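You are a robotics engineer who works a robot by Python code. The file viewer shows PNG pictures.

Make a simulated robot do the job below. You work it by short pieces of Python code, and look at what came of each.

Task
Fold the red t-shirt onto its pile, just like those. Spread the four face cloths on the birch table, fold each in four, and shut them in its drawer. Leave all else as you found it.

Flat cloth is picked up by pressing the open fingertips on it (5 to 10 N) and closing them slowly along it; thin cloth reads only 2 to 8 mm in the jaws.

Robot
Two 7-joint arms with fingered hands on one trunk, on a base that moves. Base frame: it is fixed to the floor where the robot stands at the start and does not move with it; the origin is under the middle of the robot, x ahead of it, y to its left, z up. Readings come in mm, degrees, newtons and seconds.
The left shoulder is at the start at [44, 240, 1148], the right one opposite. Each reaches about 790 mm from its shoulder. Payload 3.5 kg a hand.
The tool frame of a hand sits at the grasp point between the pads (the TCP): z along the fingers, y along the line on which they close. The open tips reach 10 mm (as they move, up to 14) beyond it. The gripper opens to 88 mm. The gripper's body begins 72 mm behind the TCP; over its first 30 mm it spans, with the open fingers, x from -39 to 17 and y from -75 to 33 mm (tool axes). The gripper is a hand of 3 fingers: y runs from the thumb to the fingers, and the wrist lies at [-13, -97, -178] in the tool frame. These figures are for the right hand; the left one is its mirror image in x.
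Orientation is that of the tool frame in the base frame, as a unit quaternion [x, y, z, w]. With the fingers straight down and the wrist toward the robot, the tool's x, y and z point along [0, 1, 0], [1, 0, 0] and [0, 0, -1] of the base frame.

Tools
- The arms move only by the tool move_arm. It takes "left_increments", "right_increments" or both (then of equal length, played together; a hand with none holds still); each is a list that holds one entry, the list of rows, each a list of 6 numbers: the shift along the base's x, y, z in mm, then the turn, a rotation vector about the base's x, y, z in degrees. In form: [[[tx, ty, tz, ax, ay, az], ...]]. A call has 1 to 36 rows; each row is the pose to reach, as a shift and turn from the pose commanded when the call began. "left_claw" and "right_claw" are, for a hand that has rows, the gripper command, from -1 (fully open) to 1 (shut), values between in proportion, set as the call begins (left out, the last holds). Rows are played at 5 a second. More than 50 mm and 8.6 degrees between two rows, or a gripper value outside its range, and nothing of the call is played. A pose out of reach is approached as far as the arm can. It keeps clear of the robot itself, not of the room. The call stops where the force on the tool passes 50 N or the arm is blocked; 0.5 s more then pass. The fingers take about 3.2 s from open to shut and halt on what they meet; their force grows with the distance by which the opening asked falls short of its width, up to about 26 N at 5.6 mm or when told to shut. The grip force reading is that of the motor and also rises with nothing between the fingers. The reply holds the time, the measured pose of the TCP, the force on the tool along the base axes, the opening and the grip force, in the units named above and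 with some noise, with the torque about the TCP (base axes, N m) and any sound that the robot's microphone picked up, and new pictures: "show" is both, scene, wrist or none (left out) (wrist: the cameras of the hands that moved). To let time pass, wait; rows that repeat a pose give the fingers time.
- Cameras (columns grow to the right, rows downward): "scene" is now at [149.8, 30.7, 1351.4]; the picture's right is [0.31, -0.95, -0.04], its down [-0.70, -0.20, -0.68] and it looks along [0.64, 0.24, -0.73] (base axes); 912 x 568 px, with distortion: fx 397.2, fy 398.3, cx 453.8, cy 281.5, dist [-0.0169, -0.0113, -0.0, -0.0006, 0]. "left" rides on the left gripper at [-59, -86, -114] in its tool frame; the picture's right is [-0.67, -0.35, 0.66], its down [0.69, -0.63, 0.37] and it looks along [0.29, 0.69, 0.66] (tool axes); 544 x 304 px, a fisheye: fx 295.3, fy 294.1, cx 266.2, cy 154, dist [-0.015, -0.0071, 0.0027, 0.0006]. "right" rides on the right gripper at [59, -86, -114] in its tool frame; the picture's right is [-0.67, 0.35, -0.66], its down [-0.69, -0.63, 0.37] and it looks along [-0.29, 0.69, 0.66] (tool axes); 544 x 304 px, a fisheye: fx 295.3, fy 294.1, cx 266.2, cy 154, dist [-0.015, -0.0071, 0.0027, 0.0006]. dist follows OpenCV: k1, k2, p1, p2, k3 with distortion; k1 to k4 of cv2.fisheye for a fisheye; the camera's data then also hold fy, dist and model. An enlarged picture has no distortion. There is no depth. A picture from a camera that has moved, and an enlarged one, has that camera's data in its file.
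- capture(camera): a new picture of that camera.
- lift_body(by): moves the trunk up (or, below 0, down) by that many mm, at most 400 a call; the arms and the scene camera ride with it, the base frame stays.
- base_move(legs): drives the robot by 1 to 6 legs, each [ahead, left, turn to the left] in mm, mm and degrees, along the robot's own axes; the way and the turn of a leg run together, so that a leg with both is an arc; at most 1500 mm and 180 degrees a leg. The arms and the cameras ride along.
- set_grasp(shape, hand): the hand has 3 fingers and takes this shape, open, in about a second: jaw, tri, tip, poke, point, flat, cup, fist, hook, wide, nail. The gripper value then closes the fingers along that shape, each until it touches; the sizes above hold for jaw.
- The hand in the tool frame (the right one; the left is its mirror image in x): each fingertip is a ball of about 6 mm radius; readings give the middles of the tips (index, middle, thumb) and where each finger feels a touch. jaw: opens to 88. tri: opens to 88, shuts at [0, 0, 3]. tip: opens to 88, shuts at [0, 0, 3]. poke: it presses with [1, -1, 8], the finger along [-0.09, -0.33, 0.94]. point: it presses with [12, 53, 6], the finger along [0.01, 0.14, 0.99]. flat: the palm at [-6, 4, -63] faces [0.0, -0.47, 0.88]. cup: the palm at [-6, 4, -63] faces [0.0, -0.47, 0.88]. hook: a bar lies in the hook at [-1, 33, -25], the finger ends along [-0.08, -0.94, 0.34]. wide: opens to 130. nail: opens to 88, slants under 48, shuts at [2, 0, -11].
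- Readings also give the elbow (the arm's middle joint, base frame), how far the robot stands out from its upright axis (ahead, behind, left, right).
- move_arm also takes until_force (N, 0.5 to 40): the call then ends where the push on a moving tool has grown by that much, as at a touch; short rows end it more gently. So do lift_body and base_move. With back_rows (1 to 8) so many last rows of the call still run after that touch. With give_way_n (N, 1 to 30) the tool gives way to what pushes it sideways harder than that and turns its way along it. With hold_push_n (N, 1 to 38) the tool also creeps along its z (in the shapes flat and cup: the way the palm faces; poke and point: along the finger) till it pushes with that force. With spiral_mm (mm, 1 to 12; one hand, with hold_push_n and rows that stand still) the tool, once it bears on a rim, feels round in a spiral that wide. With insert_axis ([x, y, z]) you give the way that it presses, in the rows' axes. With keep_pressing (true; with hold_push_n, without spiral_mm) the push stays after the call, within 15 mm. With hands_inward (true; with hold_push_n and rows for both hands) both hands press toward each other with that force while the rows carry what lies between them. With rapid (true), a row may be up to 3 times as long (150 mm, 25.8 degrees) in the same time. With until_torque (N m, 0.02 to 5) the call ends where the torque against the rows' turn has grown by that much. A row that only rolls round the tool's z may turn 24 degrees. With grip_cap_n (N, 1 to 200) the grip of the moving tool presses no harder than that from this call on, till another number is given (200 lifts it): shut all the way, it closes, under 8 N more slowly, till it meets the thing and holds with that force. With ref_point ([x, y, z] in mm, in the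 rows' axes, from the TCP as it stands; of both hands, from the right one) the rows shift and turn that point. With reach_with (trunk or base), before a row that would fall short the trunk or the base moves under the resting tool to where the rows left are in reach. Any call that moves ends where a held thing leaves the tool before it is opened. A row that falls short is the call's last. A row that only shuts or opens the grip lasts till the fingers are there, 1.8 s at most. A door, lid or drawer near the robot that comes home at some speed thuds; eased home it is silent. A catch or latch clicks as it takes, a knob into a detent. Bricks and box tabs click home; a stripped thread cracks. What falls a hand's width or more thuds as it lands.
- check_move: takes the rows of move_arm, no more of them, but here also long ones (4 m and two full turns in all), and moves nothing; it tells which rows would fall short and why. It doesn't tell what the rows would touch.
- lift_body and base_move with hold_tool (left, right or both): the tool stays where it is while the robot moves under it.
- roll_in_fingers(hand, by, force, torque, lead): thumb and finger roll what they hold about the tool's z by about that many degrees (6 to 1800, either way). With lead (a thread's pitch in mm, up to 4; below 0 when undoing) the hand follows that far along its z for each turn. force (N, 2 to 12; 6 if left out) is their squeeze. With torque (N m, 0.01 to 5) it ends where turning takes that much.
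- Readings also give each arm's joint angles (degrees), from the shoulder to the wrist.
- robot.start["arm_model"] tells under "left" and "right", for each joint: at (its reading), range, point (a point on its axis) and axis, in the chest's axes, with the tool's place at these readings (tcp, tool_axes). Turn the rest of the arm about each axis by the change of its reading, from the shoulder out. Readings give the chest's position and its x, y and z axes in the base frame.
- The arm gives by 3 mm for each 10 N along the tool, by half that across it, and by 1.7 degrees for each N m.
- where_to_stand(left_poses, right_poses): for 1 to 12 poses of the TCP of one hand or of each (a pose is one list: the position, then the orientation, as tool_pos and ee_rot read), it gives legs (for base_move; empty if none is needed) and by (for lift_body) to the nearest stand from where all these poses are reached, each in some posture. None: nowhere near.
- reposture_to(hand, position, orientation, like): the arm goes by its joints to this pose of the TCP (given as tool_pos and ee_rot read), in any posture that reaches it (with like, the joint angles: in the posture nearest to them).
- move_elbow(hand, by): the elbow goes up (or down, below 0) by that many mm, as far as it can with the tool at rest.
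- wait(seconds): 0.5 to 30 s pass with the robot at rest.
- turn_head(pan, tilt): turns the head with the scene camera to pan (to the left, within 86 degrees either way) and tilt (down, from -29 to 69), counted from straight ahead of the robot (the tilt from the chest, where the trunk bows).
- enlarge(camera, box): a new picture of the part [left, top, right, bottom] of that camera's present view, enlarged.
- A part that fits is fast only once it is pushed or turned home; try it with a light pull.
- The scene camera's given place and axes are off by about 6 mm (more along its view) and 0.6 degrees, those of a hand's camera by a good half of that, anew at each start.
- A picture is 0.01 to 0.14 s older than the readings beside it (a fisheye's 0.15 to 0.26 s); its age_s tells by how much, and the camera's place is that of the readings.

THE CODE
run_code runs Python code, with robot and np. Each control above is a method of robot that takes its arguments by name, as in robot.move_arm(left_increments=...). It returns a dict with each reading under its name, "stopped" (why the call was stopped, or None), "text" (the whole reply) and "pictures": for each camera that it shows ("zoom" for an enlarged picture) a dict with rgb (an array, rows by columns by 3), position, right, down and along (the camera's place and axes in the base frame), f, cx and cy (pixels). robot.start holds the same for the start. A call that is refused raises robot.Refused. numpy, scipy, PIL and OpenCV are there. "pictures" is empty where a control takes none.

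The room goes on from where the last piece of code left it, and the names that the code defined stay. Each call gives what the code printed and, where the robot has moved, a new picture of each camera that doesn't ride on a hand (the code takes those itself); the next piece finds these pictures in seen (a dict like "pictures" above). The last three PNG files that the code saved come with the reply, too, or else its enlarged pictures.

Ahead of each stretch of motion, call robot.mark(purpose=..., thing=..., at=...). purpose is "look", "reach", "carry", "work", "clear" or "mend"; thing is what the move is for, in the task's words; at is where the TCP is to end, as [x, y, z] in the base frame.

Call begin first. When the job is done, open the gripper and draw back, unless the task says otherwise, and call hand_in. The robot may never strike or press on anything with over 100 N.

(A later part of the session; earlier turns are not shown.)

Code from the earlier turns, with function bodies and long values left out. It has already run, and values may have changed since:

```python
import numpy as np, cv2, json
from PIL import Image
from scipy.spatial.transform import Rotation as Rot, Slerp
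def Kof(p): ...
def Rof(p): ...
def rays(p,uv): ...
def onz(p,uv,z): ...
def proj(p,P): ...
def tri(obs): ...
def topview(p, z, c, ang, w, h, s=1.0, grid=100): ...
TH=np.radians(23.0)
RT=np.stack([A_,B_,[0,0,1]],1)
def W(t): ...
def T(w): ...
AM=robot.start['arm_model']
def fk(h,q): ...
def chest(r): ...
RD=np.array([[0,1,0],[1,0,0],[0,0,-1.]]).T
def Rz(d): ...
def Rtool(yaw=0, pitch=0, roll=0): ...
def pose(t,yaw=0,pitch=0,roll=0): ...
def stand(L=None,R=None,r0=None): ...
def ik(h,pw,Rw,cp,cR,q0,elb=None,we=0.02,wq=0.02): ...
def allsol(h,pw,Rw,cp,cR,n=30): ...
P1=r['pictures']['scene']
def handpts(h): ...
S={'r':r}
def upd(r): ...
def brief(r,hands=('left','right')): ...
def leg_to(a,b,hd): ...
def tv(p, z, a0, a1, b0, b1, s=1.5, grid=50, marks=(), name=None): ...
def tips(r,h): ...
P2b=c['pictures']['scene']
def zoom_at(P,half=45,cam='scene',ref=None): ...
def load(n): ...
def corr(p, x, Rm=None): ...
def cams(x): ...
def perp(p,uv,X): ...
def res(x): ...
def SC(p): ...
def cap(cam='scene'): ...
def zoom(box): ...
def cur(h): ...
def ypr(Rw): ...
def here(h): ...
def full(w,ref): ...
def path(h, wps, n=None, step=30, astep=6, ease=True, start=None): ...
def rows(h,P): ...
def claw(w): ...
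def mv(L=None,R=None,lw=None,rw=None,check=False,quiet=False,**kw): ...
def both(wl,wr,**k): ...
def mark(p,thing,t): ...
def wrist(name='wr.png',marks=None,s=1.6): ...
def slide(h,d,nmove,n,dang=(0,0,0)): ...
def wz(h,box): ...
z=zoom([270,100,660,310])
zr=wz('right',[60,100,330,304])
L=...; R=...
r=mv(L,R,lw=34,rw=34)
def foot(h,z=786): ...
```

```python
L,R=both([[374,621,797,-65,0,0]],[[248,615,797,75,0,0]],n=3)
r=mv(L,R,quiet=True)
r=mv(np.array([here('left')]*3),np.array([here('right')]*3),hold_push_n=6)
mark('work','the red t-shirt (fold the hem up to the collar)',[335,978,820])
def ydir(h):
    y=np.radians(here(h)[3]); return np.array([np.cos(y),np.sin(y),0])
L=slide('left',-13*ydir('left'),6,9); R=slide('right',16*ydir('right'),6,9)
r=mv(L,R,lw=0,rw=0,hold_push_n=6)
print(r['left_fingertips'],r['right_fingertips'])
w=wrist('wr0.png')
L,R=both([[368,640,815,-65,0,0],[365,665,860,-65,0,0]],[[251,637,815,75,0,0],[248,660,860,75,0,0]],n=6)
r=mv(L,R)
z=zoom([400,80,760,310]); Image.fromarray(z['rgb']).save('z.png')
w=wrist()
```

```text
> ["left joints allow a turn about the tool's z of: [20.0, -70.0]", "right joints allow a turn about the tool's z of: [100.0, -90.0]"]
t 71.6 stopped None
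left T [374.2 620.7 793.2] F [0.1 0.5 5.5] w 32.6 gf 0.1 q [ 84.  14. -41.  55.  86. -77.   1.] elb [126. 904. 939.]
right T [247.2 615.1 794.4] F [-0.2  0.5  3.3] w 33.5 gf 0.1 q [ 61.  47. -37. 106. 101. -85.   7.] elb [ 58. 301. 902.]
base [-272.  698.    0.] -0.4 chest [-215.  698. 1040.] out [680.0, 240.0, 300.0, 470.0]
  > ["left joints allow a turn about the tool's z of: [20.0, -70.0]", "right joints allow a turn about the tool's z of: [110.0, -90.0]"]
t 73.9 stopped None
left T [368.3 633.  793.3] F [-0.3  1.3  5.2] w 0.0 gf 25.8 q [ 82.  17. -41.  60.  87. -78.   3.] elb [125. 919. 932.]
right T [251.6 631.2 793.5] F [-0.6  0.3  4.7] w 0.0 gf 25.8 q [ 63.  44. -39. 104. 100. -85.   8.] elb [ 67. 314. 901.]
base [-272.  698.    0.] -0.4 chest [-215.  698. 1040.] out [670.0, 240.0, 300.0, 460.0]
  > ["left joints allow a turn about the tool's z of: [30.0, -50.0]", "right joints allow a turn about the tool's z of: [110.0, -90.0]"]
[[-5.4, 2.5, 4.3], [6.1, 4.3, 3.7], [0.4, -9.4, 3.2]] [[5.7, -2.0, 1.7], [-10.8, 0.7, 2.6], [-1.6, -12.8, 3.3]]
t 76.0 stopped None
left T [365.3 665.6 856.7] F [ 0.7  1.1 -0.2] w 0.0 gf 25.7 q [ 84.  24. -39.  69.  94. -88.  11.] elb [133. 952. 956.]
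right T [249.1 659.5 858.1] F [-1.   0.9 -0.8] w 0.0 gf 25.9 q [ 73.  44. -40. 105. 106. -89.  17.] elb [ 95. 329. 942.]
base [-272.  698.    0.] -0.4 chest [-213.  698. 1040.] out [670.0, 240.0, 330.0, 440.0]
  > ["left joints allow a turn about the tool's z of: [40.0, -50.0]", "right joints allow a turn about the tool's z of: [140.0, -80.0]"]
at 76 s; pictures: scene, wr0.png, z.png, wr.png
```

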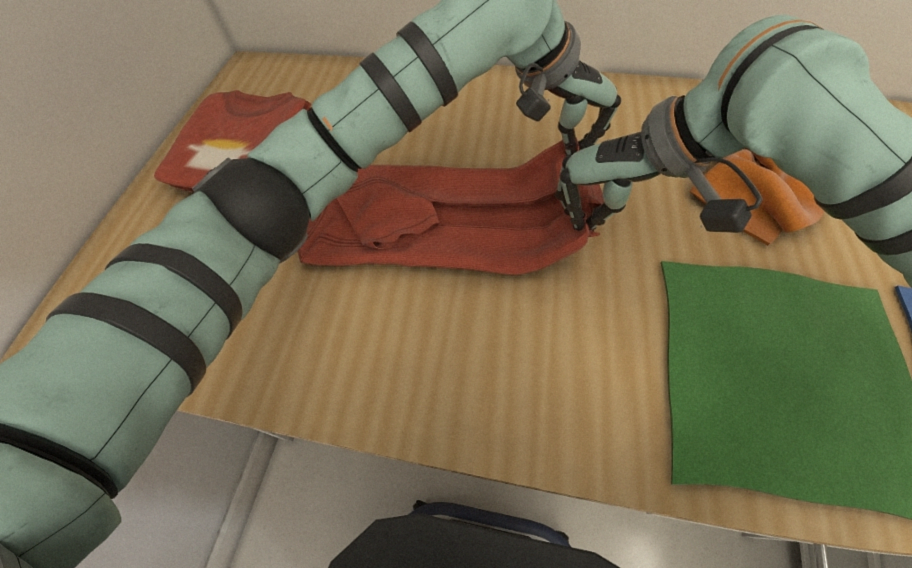

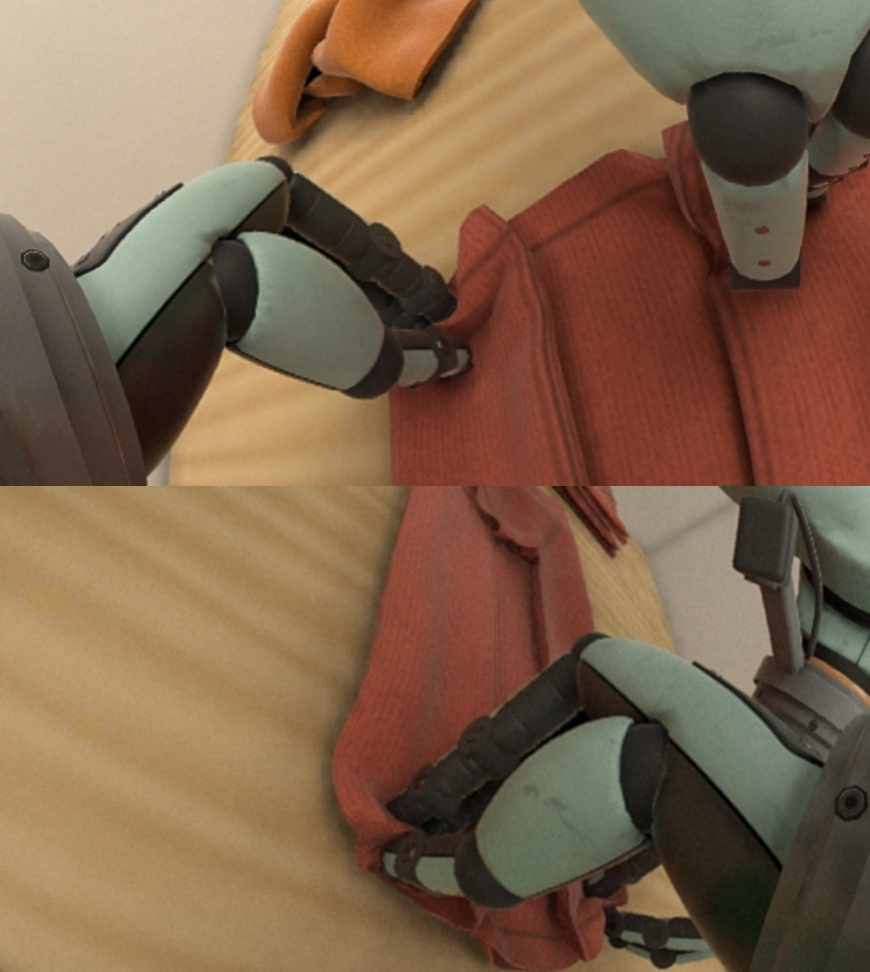

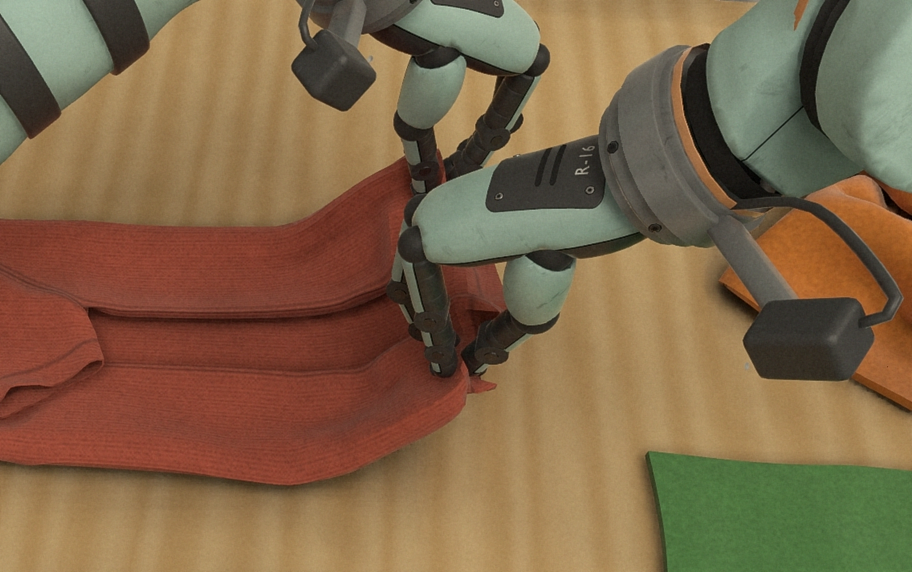

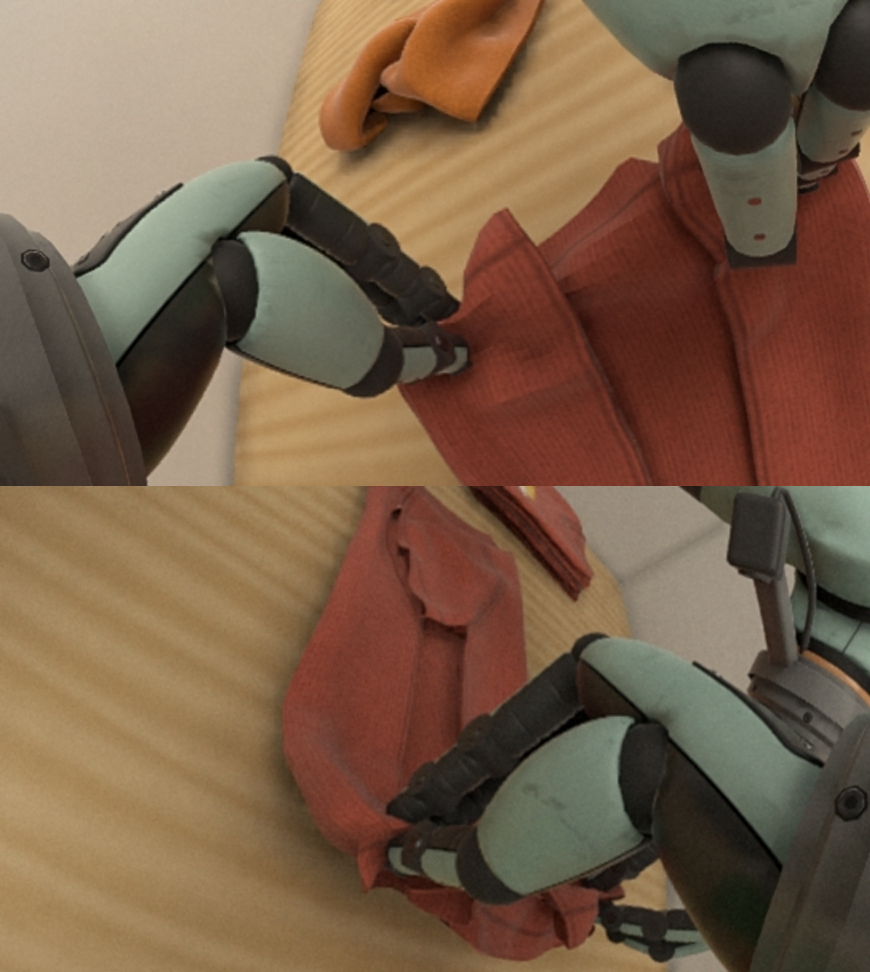

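```python
L,R=both([[363,720,915,-66,0,0],[356,810,945,-70,0,0],[347,905,912,-72,0,0],[342,965,845,-72,0,0]],[[240,712,915,76,0,0],[232,800,945,78,0,0],[223,893,912,78,0,0],[217,953,845,76,0,0]],n=16)
mv(L,R,check=True)
r=mv(L,R)
z=zoom([230,100,590,330]); Image.fromarray(z['rgb']).save('z.png')
tv(z,795,150,450,700,1100,2,name='t0.png');
w=wrist()
```

```text
every row is in reach
t 80.9 stopped None
left T [342.4 964.1 845. ] F [-0.3 -0.3 -0.9] w 0.0 gf 25.8 q [  63.   54.  -19.   77.  122. -104.  -15.] elb [  54. 1126.  938.]
right T [216.7 952.9 844.8] F [0.3 1.2 0.2] w 0.0 gf 26.1 q [ 96.  -0. -55.  64.  87. -77.  23.] elb [113. 584. 977.]
base [-272.  698.    0.] -0.4 chest [-214.  700. 1040.] out [650.0, 240.0, 500.0, 310.0]
  > ["left joints allow a turn about the tool's z of: [60.0, -80.0]", "right joints allow a turn about the tool's z of: [50.0, -30.0]"]
at 81 s; pictures: scene, z.png, t0.png, wr.png
```

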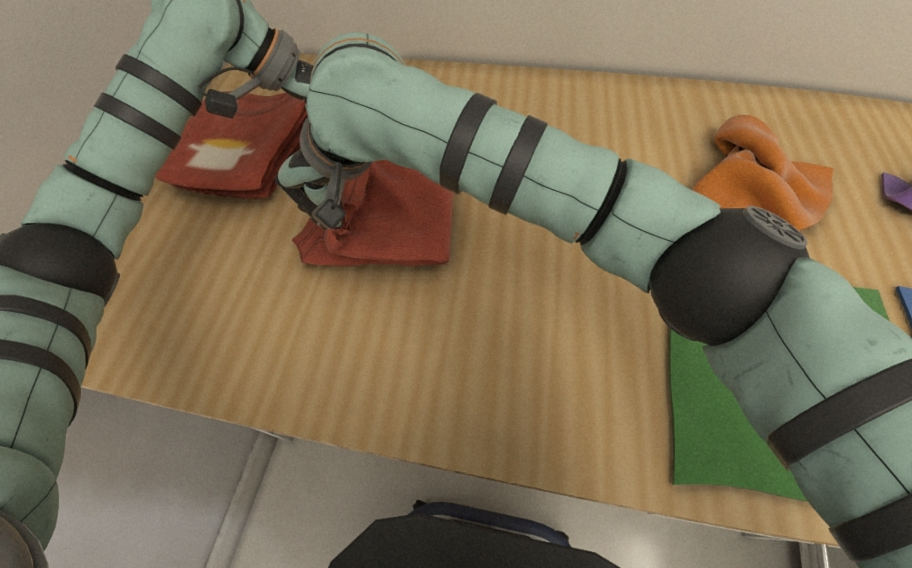

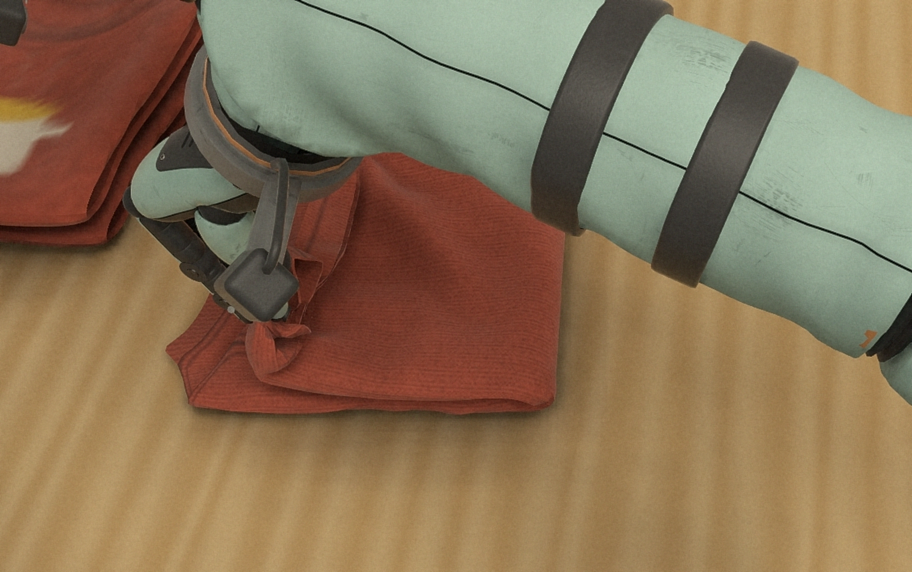

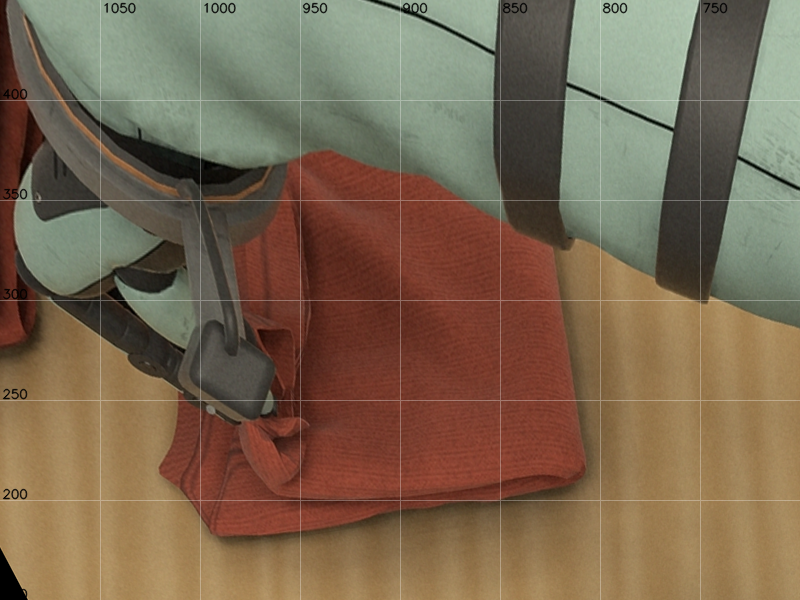

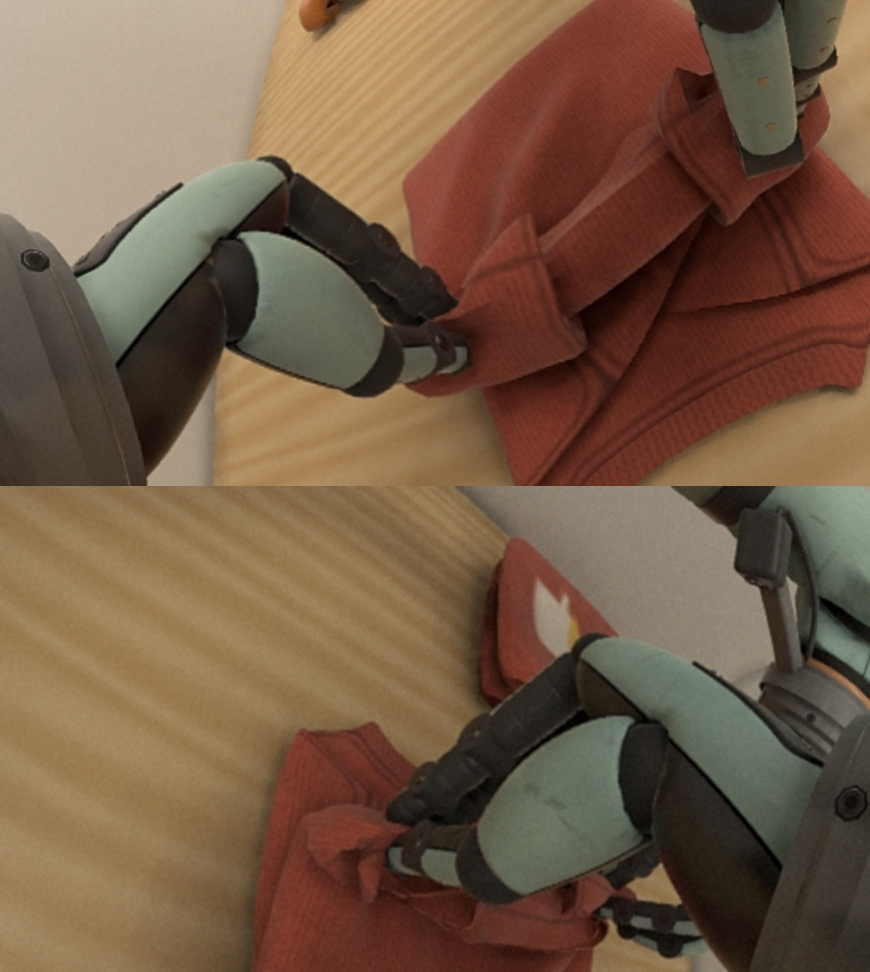

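```python
L,R=both([[342,962,824,-72,0,0]],[[216,951,824,76,0,0]],n=3)
r=mv(L,R,quiet=True)
mark('clear','the red t-shirt (let go of the hem)',[338,1005,865])
d=np.array([-1.2,13,0])
L=np.vstack([slide('left',d,4,4),path('left',[[338,1000,825],[337,1012,835],[338,1010,865]],n=6,start=here('left')+np.r_[d,0,0,0])])
R=np.vstack([slide('right',d,4,4),path('right',[[213,988,825],[212,998,835],[212,996,865]],n=6,start=here('right')+np.r_[d,0,0,0])])
mv(L,R,check=True)
r=mv(L,R,lw=26,rw=26)
z=zoom([230,100,590,330]); Image.fromarray(z['rgb']).save('z.png')
w=wrist()
```

```text
> ["left joints allow a turn about the tool's z of: [60.0, -80.0]", "right joints allow a turn about the tool's z of: [60.0, -30.0]"]
right hand would fall short: row 7, 8, 9, 10 (row 7: the arm would meet the robot's body; short by 3.0 mm and 0.0 degrees; no clear posture reaches the last pose from here; it does with the base 100.0 mm ahead and 0.0 to the left; it does with the tool turned by [9.0, 12.0, 0.0] degrees about the base axes; with reach_with the robot looks for a place from which the rows are in reach)
t 83.7 stopped None
left T [ 337.5 1009.8  830.9] F [ 0.4 -1.   0. ] w 27.5 gf 0.1 q [  60.   56.  -17.   74.  125. -106.  -21.] elb [  42. 1139.  937.]
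right T [212.3 993.9 829.6] F [ 0.2 -0.7 -2.6] w 27.4 gf 0.1 q [104.  -7. -64.  49.  94. -66.  17.] elb [  97.  626. 1005.]
base [-272.  698.    0.] -0.4 chest [-214.  701. 1040.] out [650.0, 240.0, 520.0, 320.0]
  > ["right hand out of reach, approached as far as the arm can: row 7 (row 7: the arm would meet the robot's body; short by 3.0 mm and 0.0 degrees)", "left joints allow a turn about the tool's z of: [60.0, -90.0]", "right joints allow a turn about the tool's z of: [20.0, 0.0]"]
at 84 s; pictures: scene, z.png, wr.png
```

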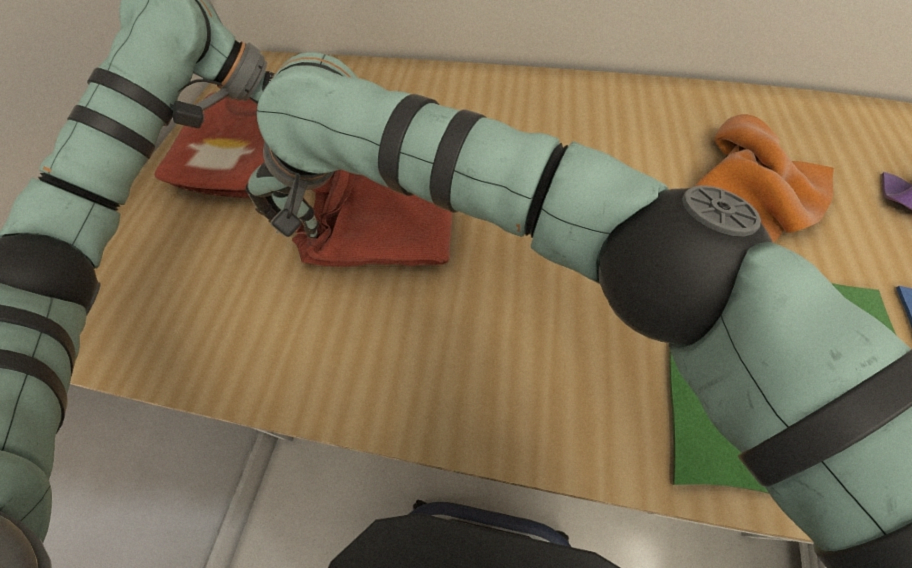

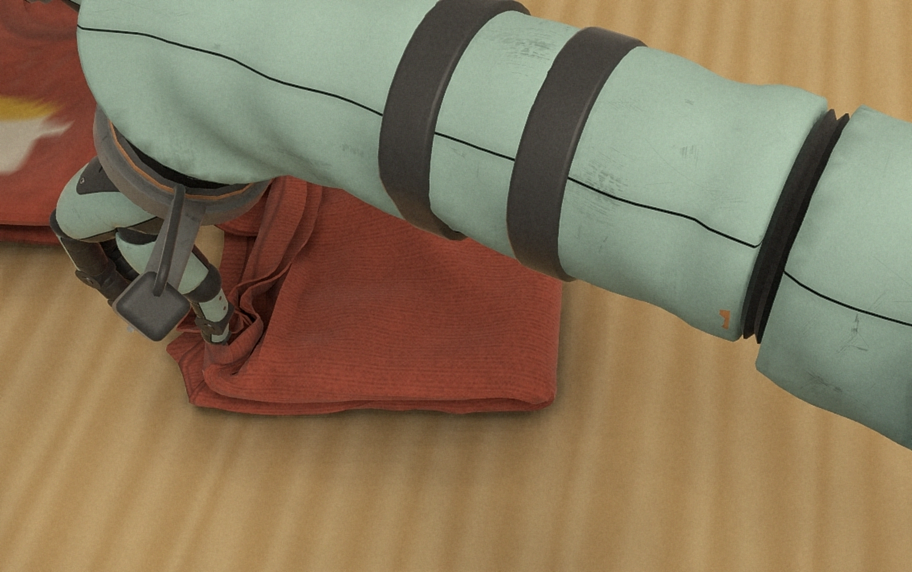

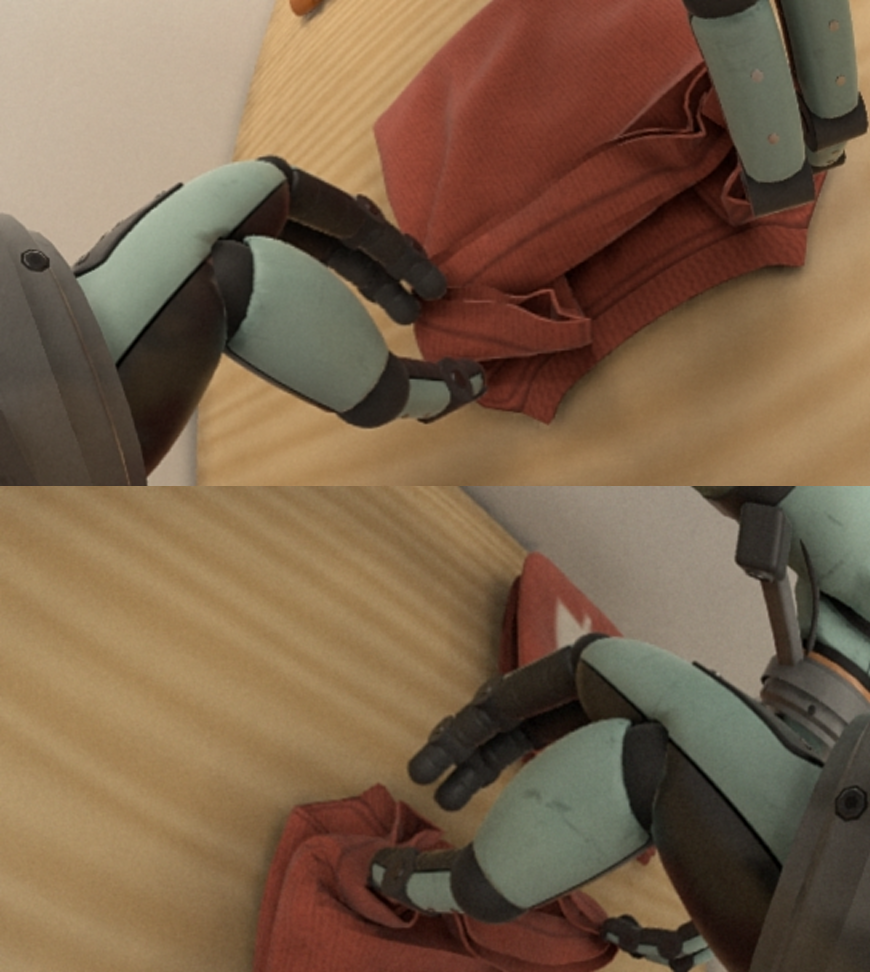

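```python
def ok(L=None,R=None):
    a={}
    if L is not None: a['left_increments']=rows('left',L)
    if R is not None: a['right_increments']=rows('right',R)
    t=robot.check_move(**a)['text']
    if 'every row is in reach' not in t: raise RuntimeError('\n'.join(l for l in t.split('\n') if 'fingertips' not in l))
def go(L=None,R=None,**k):
    ok(L,R); return mv(L,R,**k)
mark('work','the red t-shirt (brush the hem flat)',[335,1042,870])
L,R=both([[336,1025,825,-72,0,0],[335,1043,826,-72,0,0],[335,1046,870,-72,0,0]],[[211,1005,829,76,9,0],[210,1024,831,76,18,0],[210,1026,872,76,20,0]],n=8)
r=go(L,R)
z=zoom([230,100,590,330]); Image.fromarray(z['rgb']).save('z.png')
w=wrist()
```

```text
t 86.0 stopped None
left T [ 334.4 1046.5  870.1] F [ 0.5 -0.5 -0.6] w 27.5 gf 0.0 q [  63.   61.  -16.   70.  132. -112.  -21.] elb [  38. 1153.  965.]
right T [ 210.4 1025.6  871.8] F [ 1.2 -0.2 -3. ] w 27.4 gf 0.0 q [104.   1. -70.  63.  80. -40.  22.] elb [ 116.  593. 1009.]
base [-272.  698.    0.] -0.4 chest [-214.  701. 1040.] out [640.0, 240.0, 530.0, 310.0]
  > ["left joints allow a turn about the tool's z of: [40.0, -150.0]", "right joints allow a turn about the tool's z of: [0.0, 0.0]"]
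at 86 s; pictures: scene, z.png, wr.png
```

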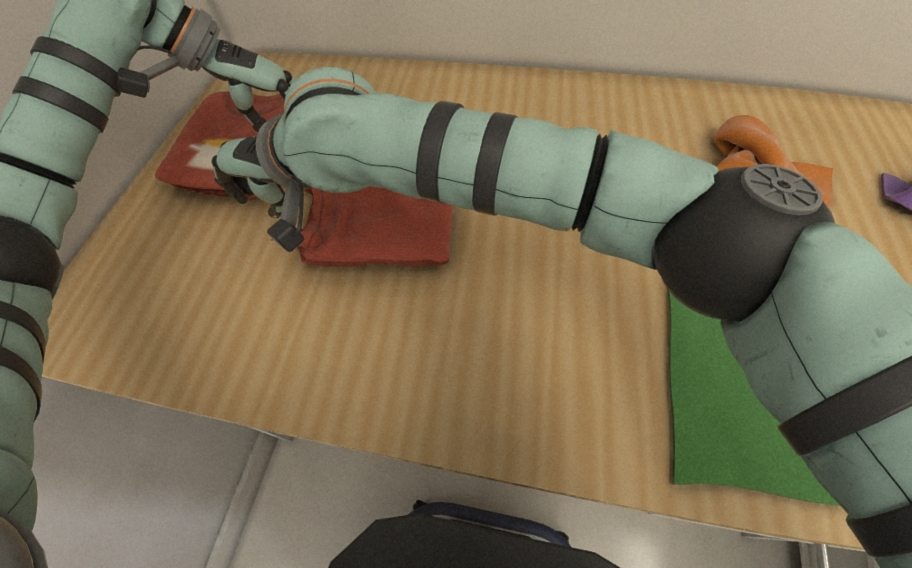

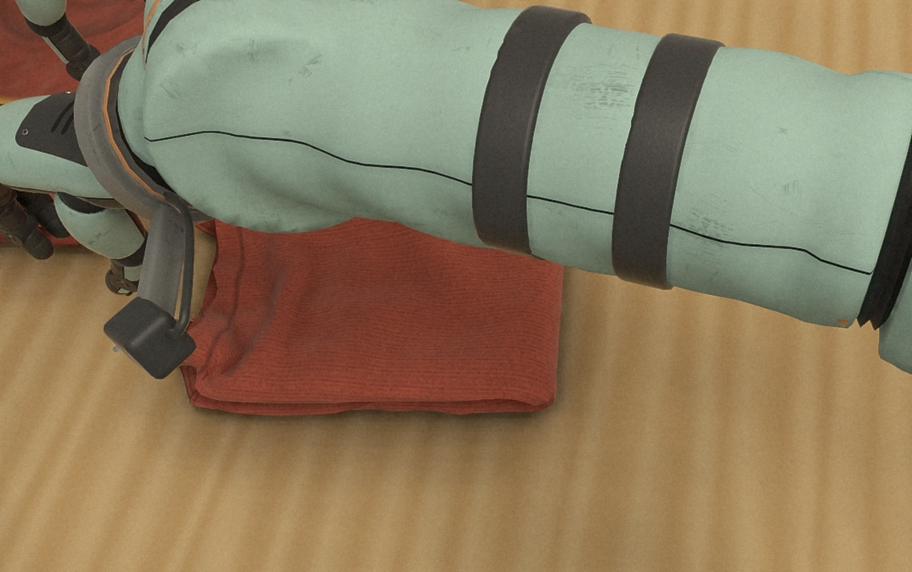

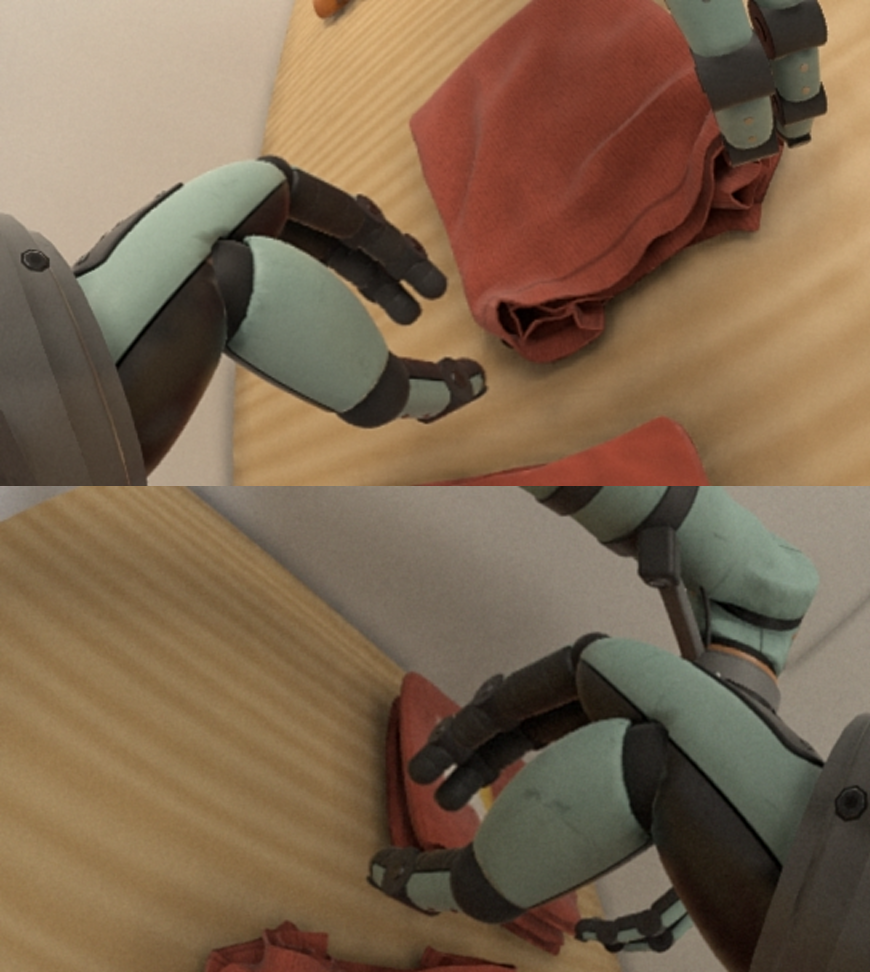

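```python
r=S['r']
for a in (550,650,750,850,950):
    print(a,stand([pose([a,940,900])],[pose([a,460,900])],r0=r))
print(stand([pose([495,1245,1030],10,30),pose([290,1245,835],10,10)],[pose([495,1115,1030],45,30),pose([290,1115,835],45,10)],r0=r))
print(stand([pose([495,1245,1030],10,50),pose([290,1245,835],10,10)],[pose([495,1115,1030],45,50),pose([290,1115,835],45,10)],r0=r))
a=zoom([330,470,640,568]); Image.fromarray(a['rgb']).save('a.png')
```

```text
550 ([[150.0, 75.0, 0.0]], 0.0, array([-121.,  772.,    0.]), -0.3999999999999986)
650 (None, None)
750 (None, None)
850 (None, None)
950 (None, None)
([[150.0, 150.0, 0.0], [0.0, 0.0, 15.0]], 0.0, array([-121.,  847.,    0.]), 14.600000000000001)
([[150.0, 150.0, 0.0], [0.0, 0.0, 15.0]], 0.0, array([-121.,  847.,    0.]), 14.600000000000001)
at 86 s; pictures: scene, a.png
```

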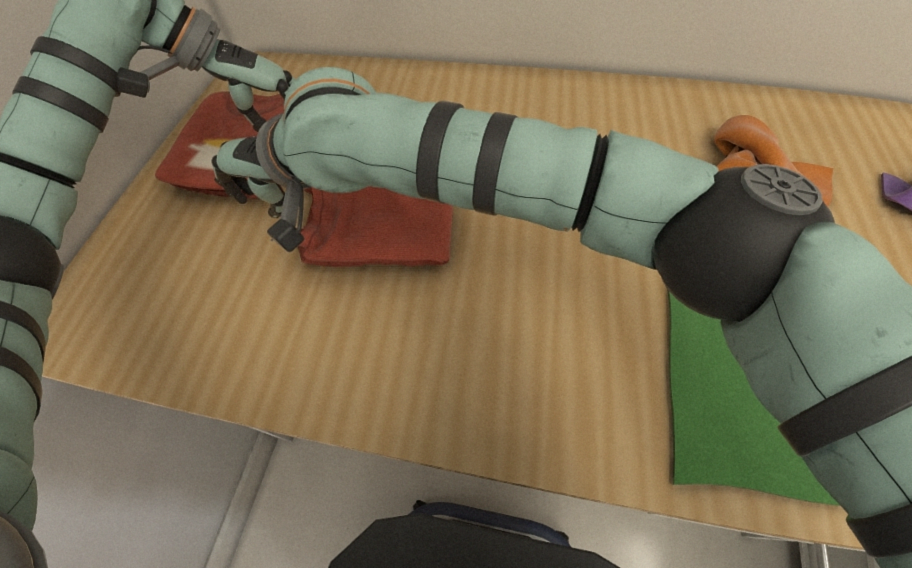

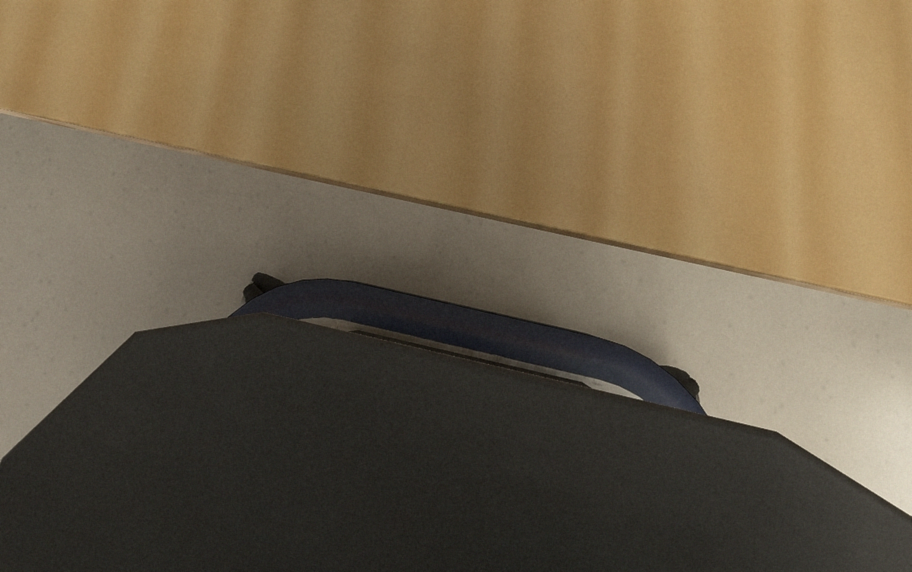

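```python
def B(pw,r):
    x,y,h=r['robot x, y, heading']; return (np.array(pw)-[x,y,0])@Rz(h)
for h in (700,750,800,850,900,950):
    print(h,B(onz(a,[[265,313],[777,432],[137,332]],h),S['r']).round().tolist())
print(B(a['position'],S['r']))
for h in (50,100,150): print(h,B(onz(a,[[260,273],[690,375],[480,305]],h),S['r']).round().tolist())
P1c=SC(P1)
for h in (900,950,1000): print(h,onz(P1c,[[513,310],[641,406],[476,297],[668,446],[432,306],[676,500]],h).round().tolist())
for h in (900,950,1000): print(h,B(onz(SC(P2b),[[418,541],[375,545],[535,567]],h),{'robot x, y, heading':[248.4,524.7,22.9]}).round().tolist())
```

```text
700 [[210.0, 93.0, 700.0], [212.0, -98.0, 700.0], [194.0, 140.0, 700.0]]
750 [[212.0, 87.0, 750.0], [214.0, -86.0, 750.0], [197.0, 129.0, 750.0]]
800 [[214.0, 81.0, 800.0], [215.0, -73.0, 800.0], [201.0, 119.0, 800.0]]
850 [[215.0, 74.0, 850.0], [216.0, -61.0, 850.0], [204.0, 108.0, 850.0]]
900 [[217.0, 68.0, 900.0], [218.0, -48.0, 900.0], [207.0, 97.0, 900.0]]
950 [[219.0, 62.0, 950.0], [219.0, -36.0, 950.0], [210.0, 86.0, 950.0]]
[ 227.12622124   28.796062   1210.54923516]
50 [[218.0, 187.0, 50.0], [218.0, -188.0, 50.0], [233.0, -8.0, 50.0]]
100 [[218.0, 181.0, 100.0], [219.0, -179.0, 100.0], [233.0, -6.0, 100.0]]
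150 [[219.0, 174.0, 150.0], [219.0, -169.0, 150.0], [232.0, -4.0, 150.0]]
900 [[186.0, 81.0, 900.0], [188.0, -72.0, 900.0], [173.0, 120.0, 900.0], [173.0, -111.0, 900.0], [136.0, 151.0, 900.0], [139.0, -142.0, 900.0]]
950 [[176.0, 77.0, 950.0], [178.0, -57.0, 950.0], [165.0, 112.0, 950.0], [165.0, -91.0, 950.0], [132.0, 139.0, 950.0], [135.0, -119.0, 950.0]]
1000 [[167.0, 74.0, 1000.0], [168.0, -42.0, 1000.0], [157.0, 103.0, 1000.0], [157.0, -72.0, 1000.0], [129.0, 126.0, 1000.0], [131.0, -95.0, 1000.0]]
900 [[183.0, 80.0, 900.0], [172.0, 119.0, 900.0], [185.0, -30.0, 900.0]]
950 [[180.0, 74.0, 950.0], [170.0, 109.0, 950.0], [181.0, -23.0, 950.0]]
1000 [[177.0, 68.0, 1000.0], [168.0, 99.0, 1000.0], [178.0, -17.0, 1000.0]]
at 86 s; pictures: none, as the robot has not moved
```

```python
r=S['r']
def base_T(r):
    x,y,h=r['robot x, y, heading']; t=T([x,y,0]); return np.array([t[0],t[1],h-np.degrees(TH)])
def chest_at(st,r=None):
    r=r or S['r']; x,y,h=r['robot x, y, heading']; cp,cR=chest(r)
    Rb=Rz(h); cpb=Rb.T@(cp-[x,y,0]); cRb=Rb.T@cR
    R2=Rz(st[2]+np.degrees(TH)); return W([st[0],st[1],0])+R2@cpb, R2@cRb
def simpath(h,P,st,q0,verbose=True):
    cp,cR=chest_at(st); q=np.array(q0,float); out=[]
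    for w in P:
        q,e,er,pts=ik(h,W(w[:3]),Rtool(*w[3:6]),cp,cR,q,wq=0.05); out.append((q,e,er,T(pts[3])))
        if verbose: print(h,np.round(w),'err',round(e,1),round(er,1),'q',q.round(),'elb',T(pts[3]).round(),'wrist',T(pts[5]).round())
    return out
for st in ([-263,830,20],[-263,800,18],[-260,780,15]):
    print('stand',st,'shoulders',[T(chest_at(st)[0]+chest_at(st)[1]@np.array(AM[h]['point'][1])).round() for h in ('left','right')])
    simpath('left',np.array([[380,1150,1030,5,40,0],[480,1240,1030,15,45,0],[400,1240,930,15,30,0],[290,1240,835,15,10,0]]),st,[63,40,-16,70,90,-80,20])
    simpath('right',np.array([[380,1020,1030,50,30,20],[480,1120,1030,60,30,25],[400,1120,930,65,20,20],[290,1120,835,70,10,15]]),st,[90,10,-50,64,70,-70,30])
print(Rtool(90,0,30).T@RT)
```

```text
stand [-263, 830, 20] shoulders [array([-265., 1086., 1034.]), array([ -72.,  655., 1054.])]
left [ 380 1150 1030    5   40    0] err 0.0 0.0 q [ 73.  26. -16.  96.  38. -79.  49.] elb [  -2. 1236.  911.] wrist [ 191. 1146. 1104.]
left [ 480 1240 1030   15   45    0] err 0.1 0.0 q [ 85.  26. -20.  60.  21. -50.  45.] elb [  28. 1224.  969.] wrist [ 289. 1202. 1087.]
left [ 400 1240  930   15   30    0] err 0.0 0.0 q [ 70.  29. -18.  82.  35. -73.  49.] elb [ -20. 1253.  901.] wrist [ 230. 1208. 1036.]
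left [ 290 1240  835   15   10    0] err 0.0 0.0 q [ 56.  34. -16.  99.  54. -98.  58.] elb [ -81. 1278.  856.] wrist [ 165. 1220.  993.]
right [ 380 1020 1030   50   30   20] err 0.0 0.0 q [ 78.  40. -23.  90.  83. -67.  39.] elb [219. 637. 960.] wrist [ 329.  847. 1122.]
right [ 480 1120 1030   60   30   25] err 20.5 2.4 q [108.  17.  -9.  11. 102. -66. -22.] elb [ 195.  793. 1081.] wrist [ 448.  926. 1112.]
right [ 400 1120  930   65   20   20] err 0.1 0.0 q [ 89.  18. -20.  45.  94. -71.   1.] elb [201. 767. 977.] wrist [ 404.  956. 1050.]
right [ 290 1120  835   70   10   15] err 0.0 0.0 q [ 74.  18. -32.  74.  82. -76.  23.] elb [181. 737. 899.] wrist [302. 983. 984.]
stand [-263, 800, 18] shoulders [array([-256., 1056., 1034.]), array([ -79.,  618., 1054.])]
left [ 380 1150 1030    5   40    0] err 0.0 0.0 q [ 70.  31. -12.  97.  41. -78.  46.] elb [  -6. 1222.  909.] wrist [ 191. 1146. 1104.]
left [ 480 1240 1030   15   45    0] err 0.1 0.0 q [ 83.  30. -16.  61.  25. -49.  40.] elb [  28. 1207.  966.] wrist [ 289. 1202. 1087.]
left [ 400 1240  930   15   30    0] err 0.0 0.0 q [ 67.  34. -14.  82.  38. -71.  45.] elb [ -23. 1237.  901.] wrist [ 230. 1208. 1036.]
left [ 290 1240  835   15   10    0] err 0.0 0.0 q [ 53.  40. -13.  98.  57. -94.  55.] elb [ -87. 1265.  863.] wrist [ 165. 1220.  993.]
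right [ 380 1020 1030   50   30   20] err 0.0 0.0 q [ 83.  34. -26.  84.  80. -65.  37.] elb [215. 632. 969.] wrist [ 329.  847. 1122.]
right [ 480 1120 1030   60   30   25] err 37.9 4.2 q [109.  13. -14.  11. 105. -60. -23.] elb [ 181.  771. 1080.] wrist [ 428.  916. 1108.]
right [ 400 1120  930   65   20   20] err 0.1 0.0 q [103.   8. -20.  16. 100. -65. -16.] elb [ 174.  784. 1038.] wrist [ 404.  956. 1050.]
right [ 290 1120  835   70   10   15] err 0.1 0.0 q [ 81.  12. -36.  62.  83. -70.  18.] elb [173. 734. 923.] wrist [302. 983. 984.]
stand [-260, 780, 15] shoulders [array([-240., 1035., 1034.]), array([ -85.,  589., 1054.])]
left [ 380 1150 1030    5   40    0] err 0.0 0.0 q [ 66.  36.  -7. 100.  45. -79.  44.] elb [  -4. 1214.  904.] wrist [ 191. 1146. 1104.]
left [ 480 1240 1030   15   45    0] err 0.1 0.0 q [ 79.  35. -12.  65.  28. -50.  37.] elb [  33. 1199.  956.] wrist [ 289. 1202. 1087.]
left [ 400 1240  930   15   30    0] err 0.0 0.0 q [ 63.  39. -10.  84.  41. -71.  43.] elb [ -21. 1228.  897.] wrist [ 230. 1208. 1036.]
left [ 290 1240  835   15   10    0] err 0.0 0.0 q [ 48.  45.  -8.  99.  60. -93.  53.] elb [ -90. 1258.  866.] wrist [ 165. 1220.  993.]
right [ 380 1020 1030   50   30   20] err 0.0 0.0 q [ 87.  27. -29.  77.  78. -62.  35.] elb [208. 629. 979.] wrist [ 329.  847. 1122.]
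right [ 480 1120 1030   60   30   25] err 54.3 5.8 q [111.   9. -21.  11. 109. -54. -23.] elb [ 169.  751. 1078.] wrist [ 409.  906. 1104.]
right [ 400 1120  930   65   20   20] err 16.3 1.8 q [107.   4. -31.  11. 110. -59. -20.] elb [ 156.  771. 1049.] wrist [ 385.  945. 1048.]
right [ 290 1120  835   70   10   15] err 0.1 0.0 q [ 91.   8. -49.  49.  93. -60.  12.] elb [170. 729. 963.] wrist [302. 983. 984.]
[[-0.8660254  0.         0.5      ]
 [ 0.         1.         0.       ]
 [-0.5        0.        -0.8660254]]
at 86 s; pictures: none, as the robot has not moved
```

```python
def ori(yaw,tilt,tdir=0):
    # hand yaw, then lean the fingers by tilt toward direction tdir (deg, table frame)
    ax=np.array([np.sin(np.radians(tdir)),-np.cos(np.radians(tdir)),0])
    M=Rot.from_rotvec(ax*np.radians(tilt)).as_matrix()@Rz(yaw)
    return list(ypr(RT@M@RD))
print(ori(0,30),ori(90,30))
for st in ([-262,800,16],[-260,770,14]):
    print('stand',st)
    simpath('left',np.array([[380,1150,1030]+ori(0,40),[480,1240,1030]+ori(15,45,10),[400,1240,930]+ori(15,30,10),[290,1240,835]+ori(15,10,10)]),st,[63,40,-16,70,90,-80,20])
    simpath('right',np.array([[380,1020,1030]+ori(50,40,10),[480,1120,1030]+ori(60,55,15),[400,1120,930]+ori(65,45,15),[290,1120,835]+ori(65,30,15)]),st,[90,10,-50,64,70,-70,30])
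st=base_T(S['r']); print(st)
for yw in (0,-15,-30):
    simpath('right',np.array([[237,828,797,yw,0,0],[240,900,1030,yw+20,15,0]]),st,[80,30,-55,80,80,-110,100])
simpath('left',np.array([[370,845,797,-72,0,0]]),st,[63,54,-19,77,122,-104,-15]);
```

```text
[np.float64(-1.4241080123246446e-15), np.float64(29.999999999999993), np.float64(5.593135519464328e-16)] [np.float64(90.0), np.float64(-0.0), np.float64(-29.999999999999993)]
stand [-262, 800, 16]
left [ 380. 1150. 1030.    0.   40.   -0.] err 0.0 0.0 q [ 68.  34.  -9.  98.  48. -76.  41.] elb [  -6. 1232.  907.] wrist [ 191. 1163. 1104.]
left [ 480. 1240. 1030.   17.   45.   -5.] err 0.1 0.0 q [ 80.  32. -12.  64.  28. -50.  38.] elb [  32. 1210.  954.] wrist [ 287. 1210. 1087.]
left [ 400. 1240.  930.   16.   30.   -3.] err 0.0 0.0 q [ 64.  35. -10.  84.  40. -72.  44.] elb [ -20. 1237.  892.] wrist [ 228. 1214. 1035.]
left [ 290. 1240.  835.   15.   10.   -1.] err 0.0 0.0 q [ 50.  41.  -9. 100.  58. -95.  54.] elb [ -85. 1264.  857.] wrist [ 164. 1222.  993.]
right [ 380. 1020. 1030.   58.   29.  -28.] err 0.0 0.0 q [ 90.  27. -40.  92.  45. -87.  49.] elb [208. 668. 988.] wrist [ 230.  921. 1124.]
right [ 480. 1120. 1030.   75.   35.  -45.] err 0.2 0.0 q [104.  14. -54.  45.  25. -35.  29.] elb [ 183.  754. 1037.] wrist [ 326.  999. 1083.]
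right [ 400. 1120.  930.   74.   27.  -37.] err 0.0 0.0 q [ 92.  17. -55.  67.  30. -52.  35.] elb [189. 724. 978.] wrist [ 264.  998. 1018.]
right [ 290. 1120.  835.   69.   19.  -24.] err 0.0 0.0 q [ 82.  12. -56.  81.  36. -71.  47.] elb [169. 722. 919.] wrist [ 181. 1006.  963.]
stand [-260, 770, 14]
left [ 380. 1150. 1030.    0.   40.   -0.] err 0.0 0.0 q [ 65.  39.  -5.  98.  52. -74.  37.] elb [ -10. 1217.  907.] wrist [ 191. 1163. 1104.]
left [ 480. 1240. 1030.   17.   45.   -5.] err 0.1 0.0 q [ 77.  36.  -8.  64.  33. -49.  33.] elb [  34. 1192.  953.] wrist [ 287. 1210. 1087.]
left [ 400. 1240.  930.   16.   30.   -3.] err 0.0 0.0 q [ 61.  40.  -6.  84.  44. -70.  41.] elb [ -22. 1220.  894.] wrist [ 228. 1214. 1035.]
left [ 290. 1240.  835.   15.   10.   -1.] err 0.0 0.0 q [ 47.  46.  -5.  99.  61. -92.  51.] elb [ -92. 1250.  865.] wrist [ 164. 1222.  993.]
right [ 380. 1020. 1030.   58.   29.  -28.] err 0.0 0.0 q [ 95.  21. -44.  83.  42. -83.  49.] elb [ 198.  662. 1003.] wrist [ 230.  920. 1124.]
right [ 480. 1120. 1030.   75.   35.  -45.] err 3.6 0.1 q [115.  -2. -59.  13.  34. -19.  17.] elb [ 127.  787. 1066.] wrist [ 324.  996. 1082.]
right [ 400. 1120.  930.   74.   27.  -37.] err 0.1 0.0 q [ 98.   7. -57.  52.  29. -46.  33.] elb [167. 729. 995.] wrist [ 264.  998. 1019.]
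right [ 290. 1120.  835.   69.   19.  -24.] err 0.0 0.0 q [ 87.   5. -58.  69.  35. -65.  45.] elb [152. 721. 934.] wrist [ 181. 1006.  963.]
[-271.78288366  697.98005999   -0.4       ]
right [237 828 797   0   0   0] err 0.0 0.0 q [  86.    8.  -63.   88.   72. -123.  127.] elb [119. 532. 933.] wrist [140. 815. 975.]
right [ 240  900 1030   20   15    0] err 0.0 0.0 q [ 110.    6.  -49.   83.   76. -120.  105.] elb [ 127.  578. 1061.] wrist [ 113.  840. 1177.]
right [237 828 797 -15   0   0] err 0.1 0.0 q [  91.    5.  -66.   81.   82. -133.  148.] elb [119. 555. 950.] wrist [140. 841. 975.]
right [ 240  900 1030    5   15    0] err 0.0 0.0 q [ 116.    2.  -52.   76.   83. -132.  125.] elb [ 114.  604. 1081.] wrist [ 102.  875. 1177.]
right [237 828 797 -30   0   0] err 0.1 0.0 q [ 101.    3.  -76.   73.   97. -133.  166.] elb [121. 580. 995.] wrist [147. 865. 975.]
right [ 240  900 1030  -10   15    0] err 0.0 0.0 q [ 126.   -1.  -62.   65.   97. -138.  142.] elb [  92.  630. 1119.] wrist [ 100.  912. 1177.]
left [370 845 797 -72   0   0] err 0.0 0.0 q [ 68.  38. -26.  71. 106. -95. -15.] elb [  94. 1050.  912.] wrist [352. 941. 975.]
at 86 s; pictures: none, as the robot has not moved
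```

```python
mark('reach','the folded red t-shirt (corners of its fold)',[233,828,797])
L,R=both([[350,950,880,-72,0,0],[364,852,838,-72,0,0]],[[222,930,885,42,8,0],[233,828,838,0,0,0]],n=15)
r=go(L,R,lw=38,rw=38)
z=zoom([280,100,580,300]); Image.fromarray(z['rgb']).save('z.png')
w=wrist(marks=np.vstack([foot('left',795),foot('right',795)]))
tv(w['left'],795,180,430,760,950,3,name='t1.png',marks=np.vstack([foot('left',795),foot('right',795)])[:,:2]);
```

```text
t 89.4 stopped None
left T [364.2 851.1 837.5] F [-0.6  0.7 -0.6] w 38.3 gf 0.0 q [ 71.  43. -28.  76. 112. -98.  -8.] elb [  95. 1067.  934.]
right T [232.6 827.6 838. ] F [0.8 1.4 0.2] w 37.4 gf 0.1 q [ 114.   17.  -85.   92.   91. -102.  135.] elb [ 139.  531. 1076.]
base [-272.  698.    0.] -0.4 chest [-213.  700. 1039.] out [670.0, 240.0, 450.0, 300.0]
  > ["left joints allow a turn about the tool's z of: [50.0, -130.0]", "right joints allow a turn about the tool's z of: [30.0, -150.0]"]
at 89 s; pictures: scene, z.png, wr.png, t1.png
```

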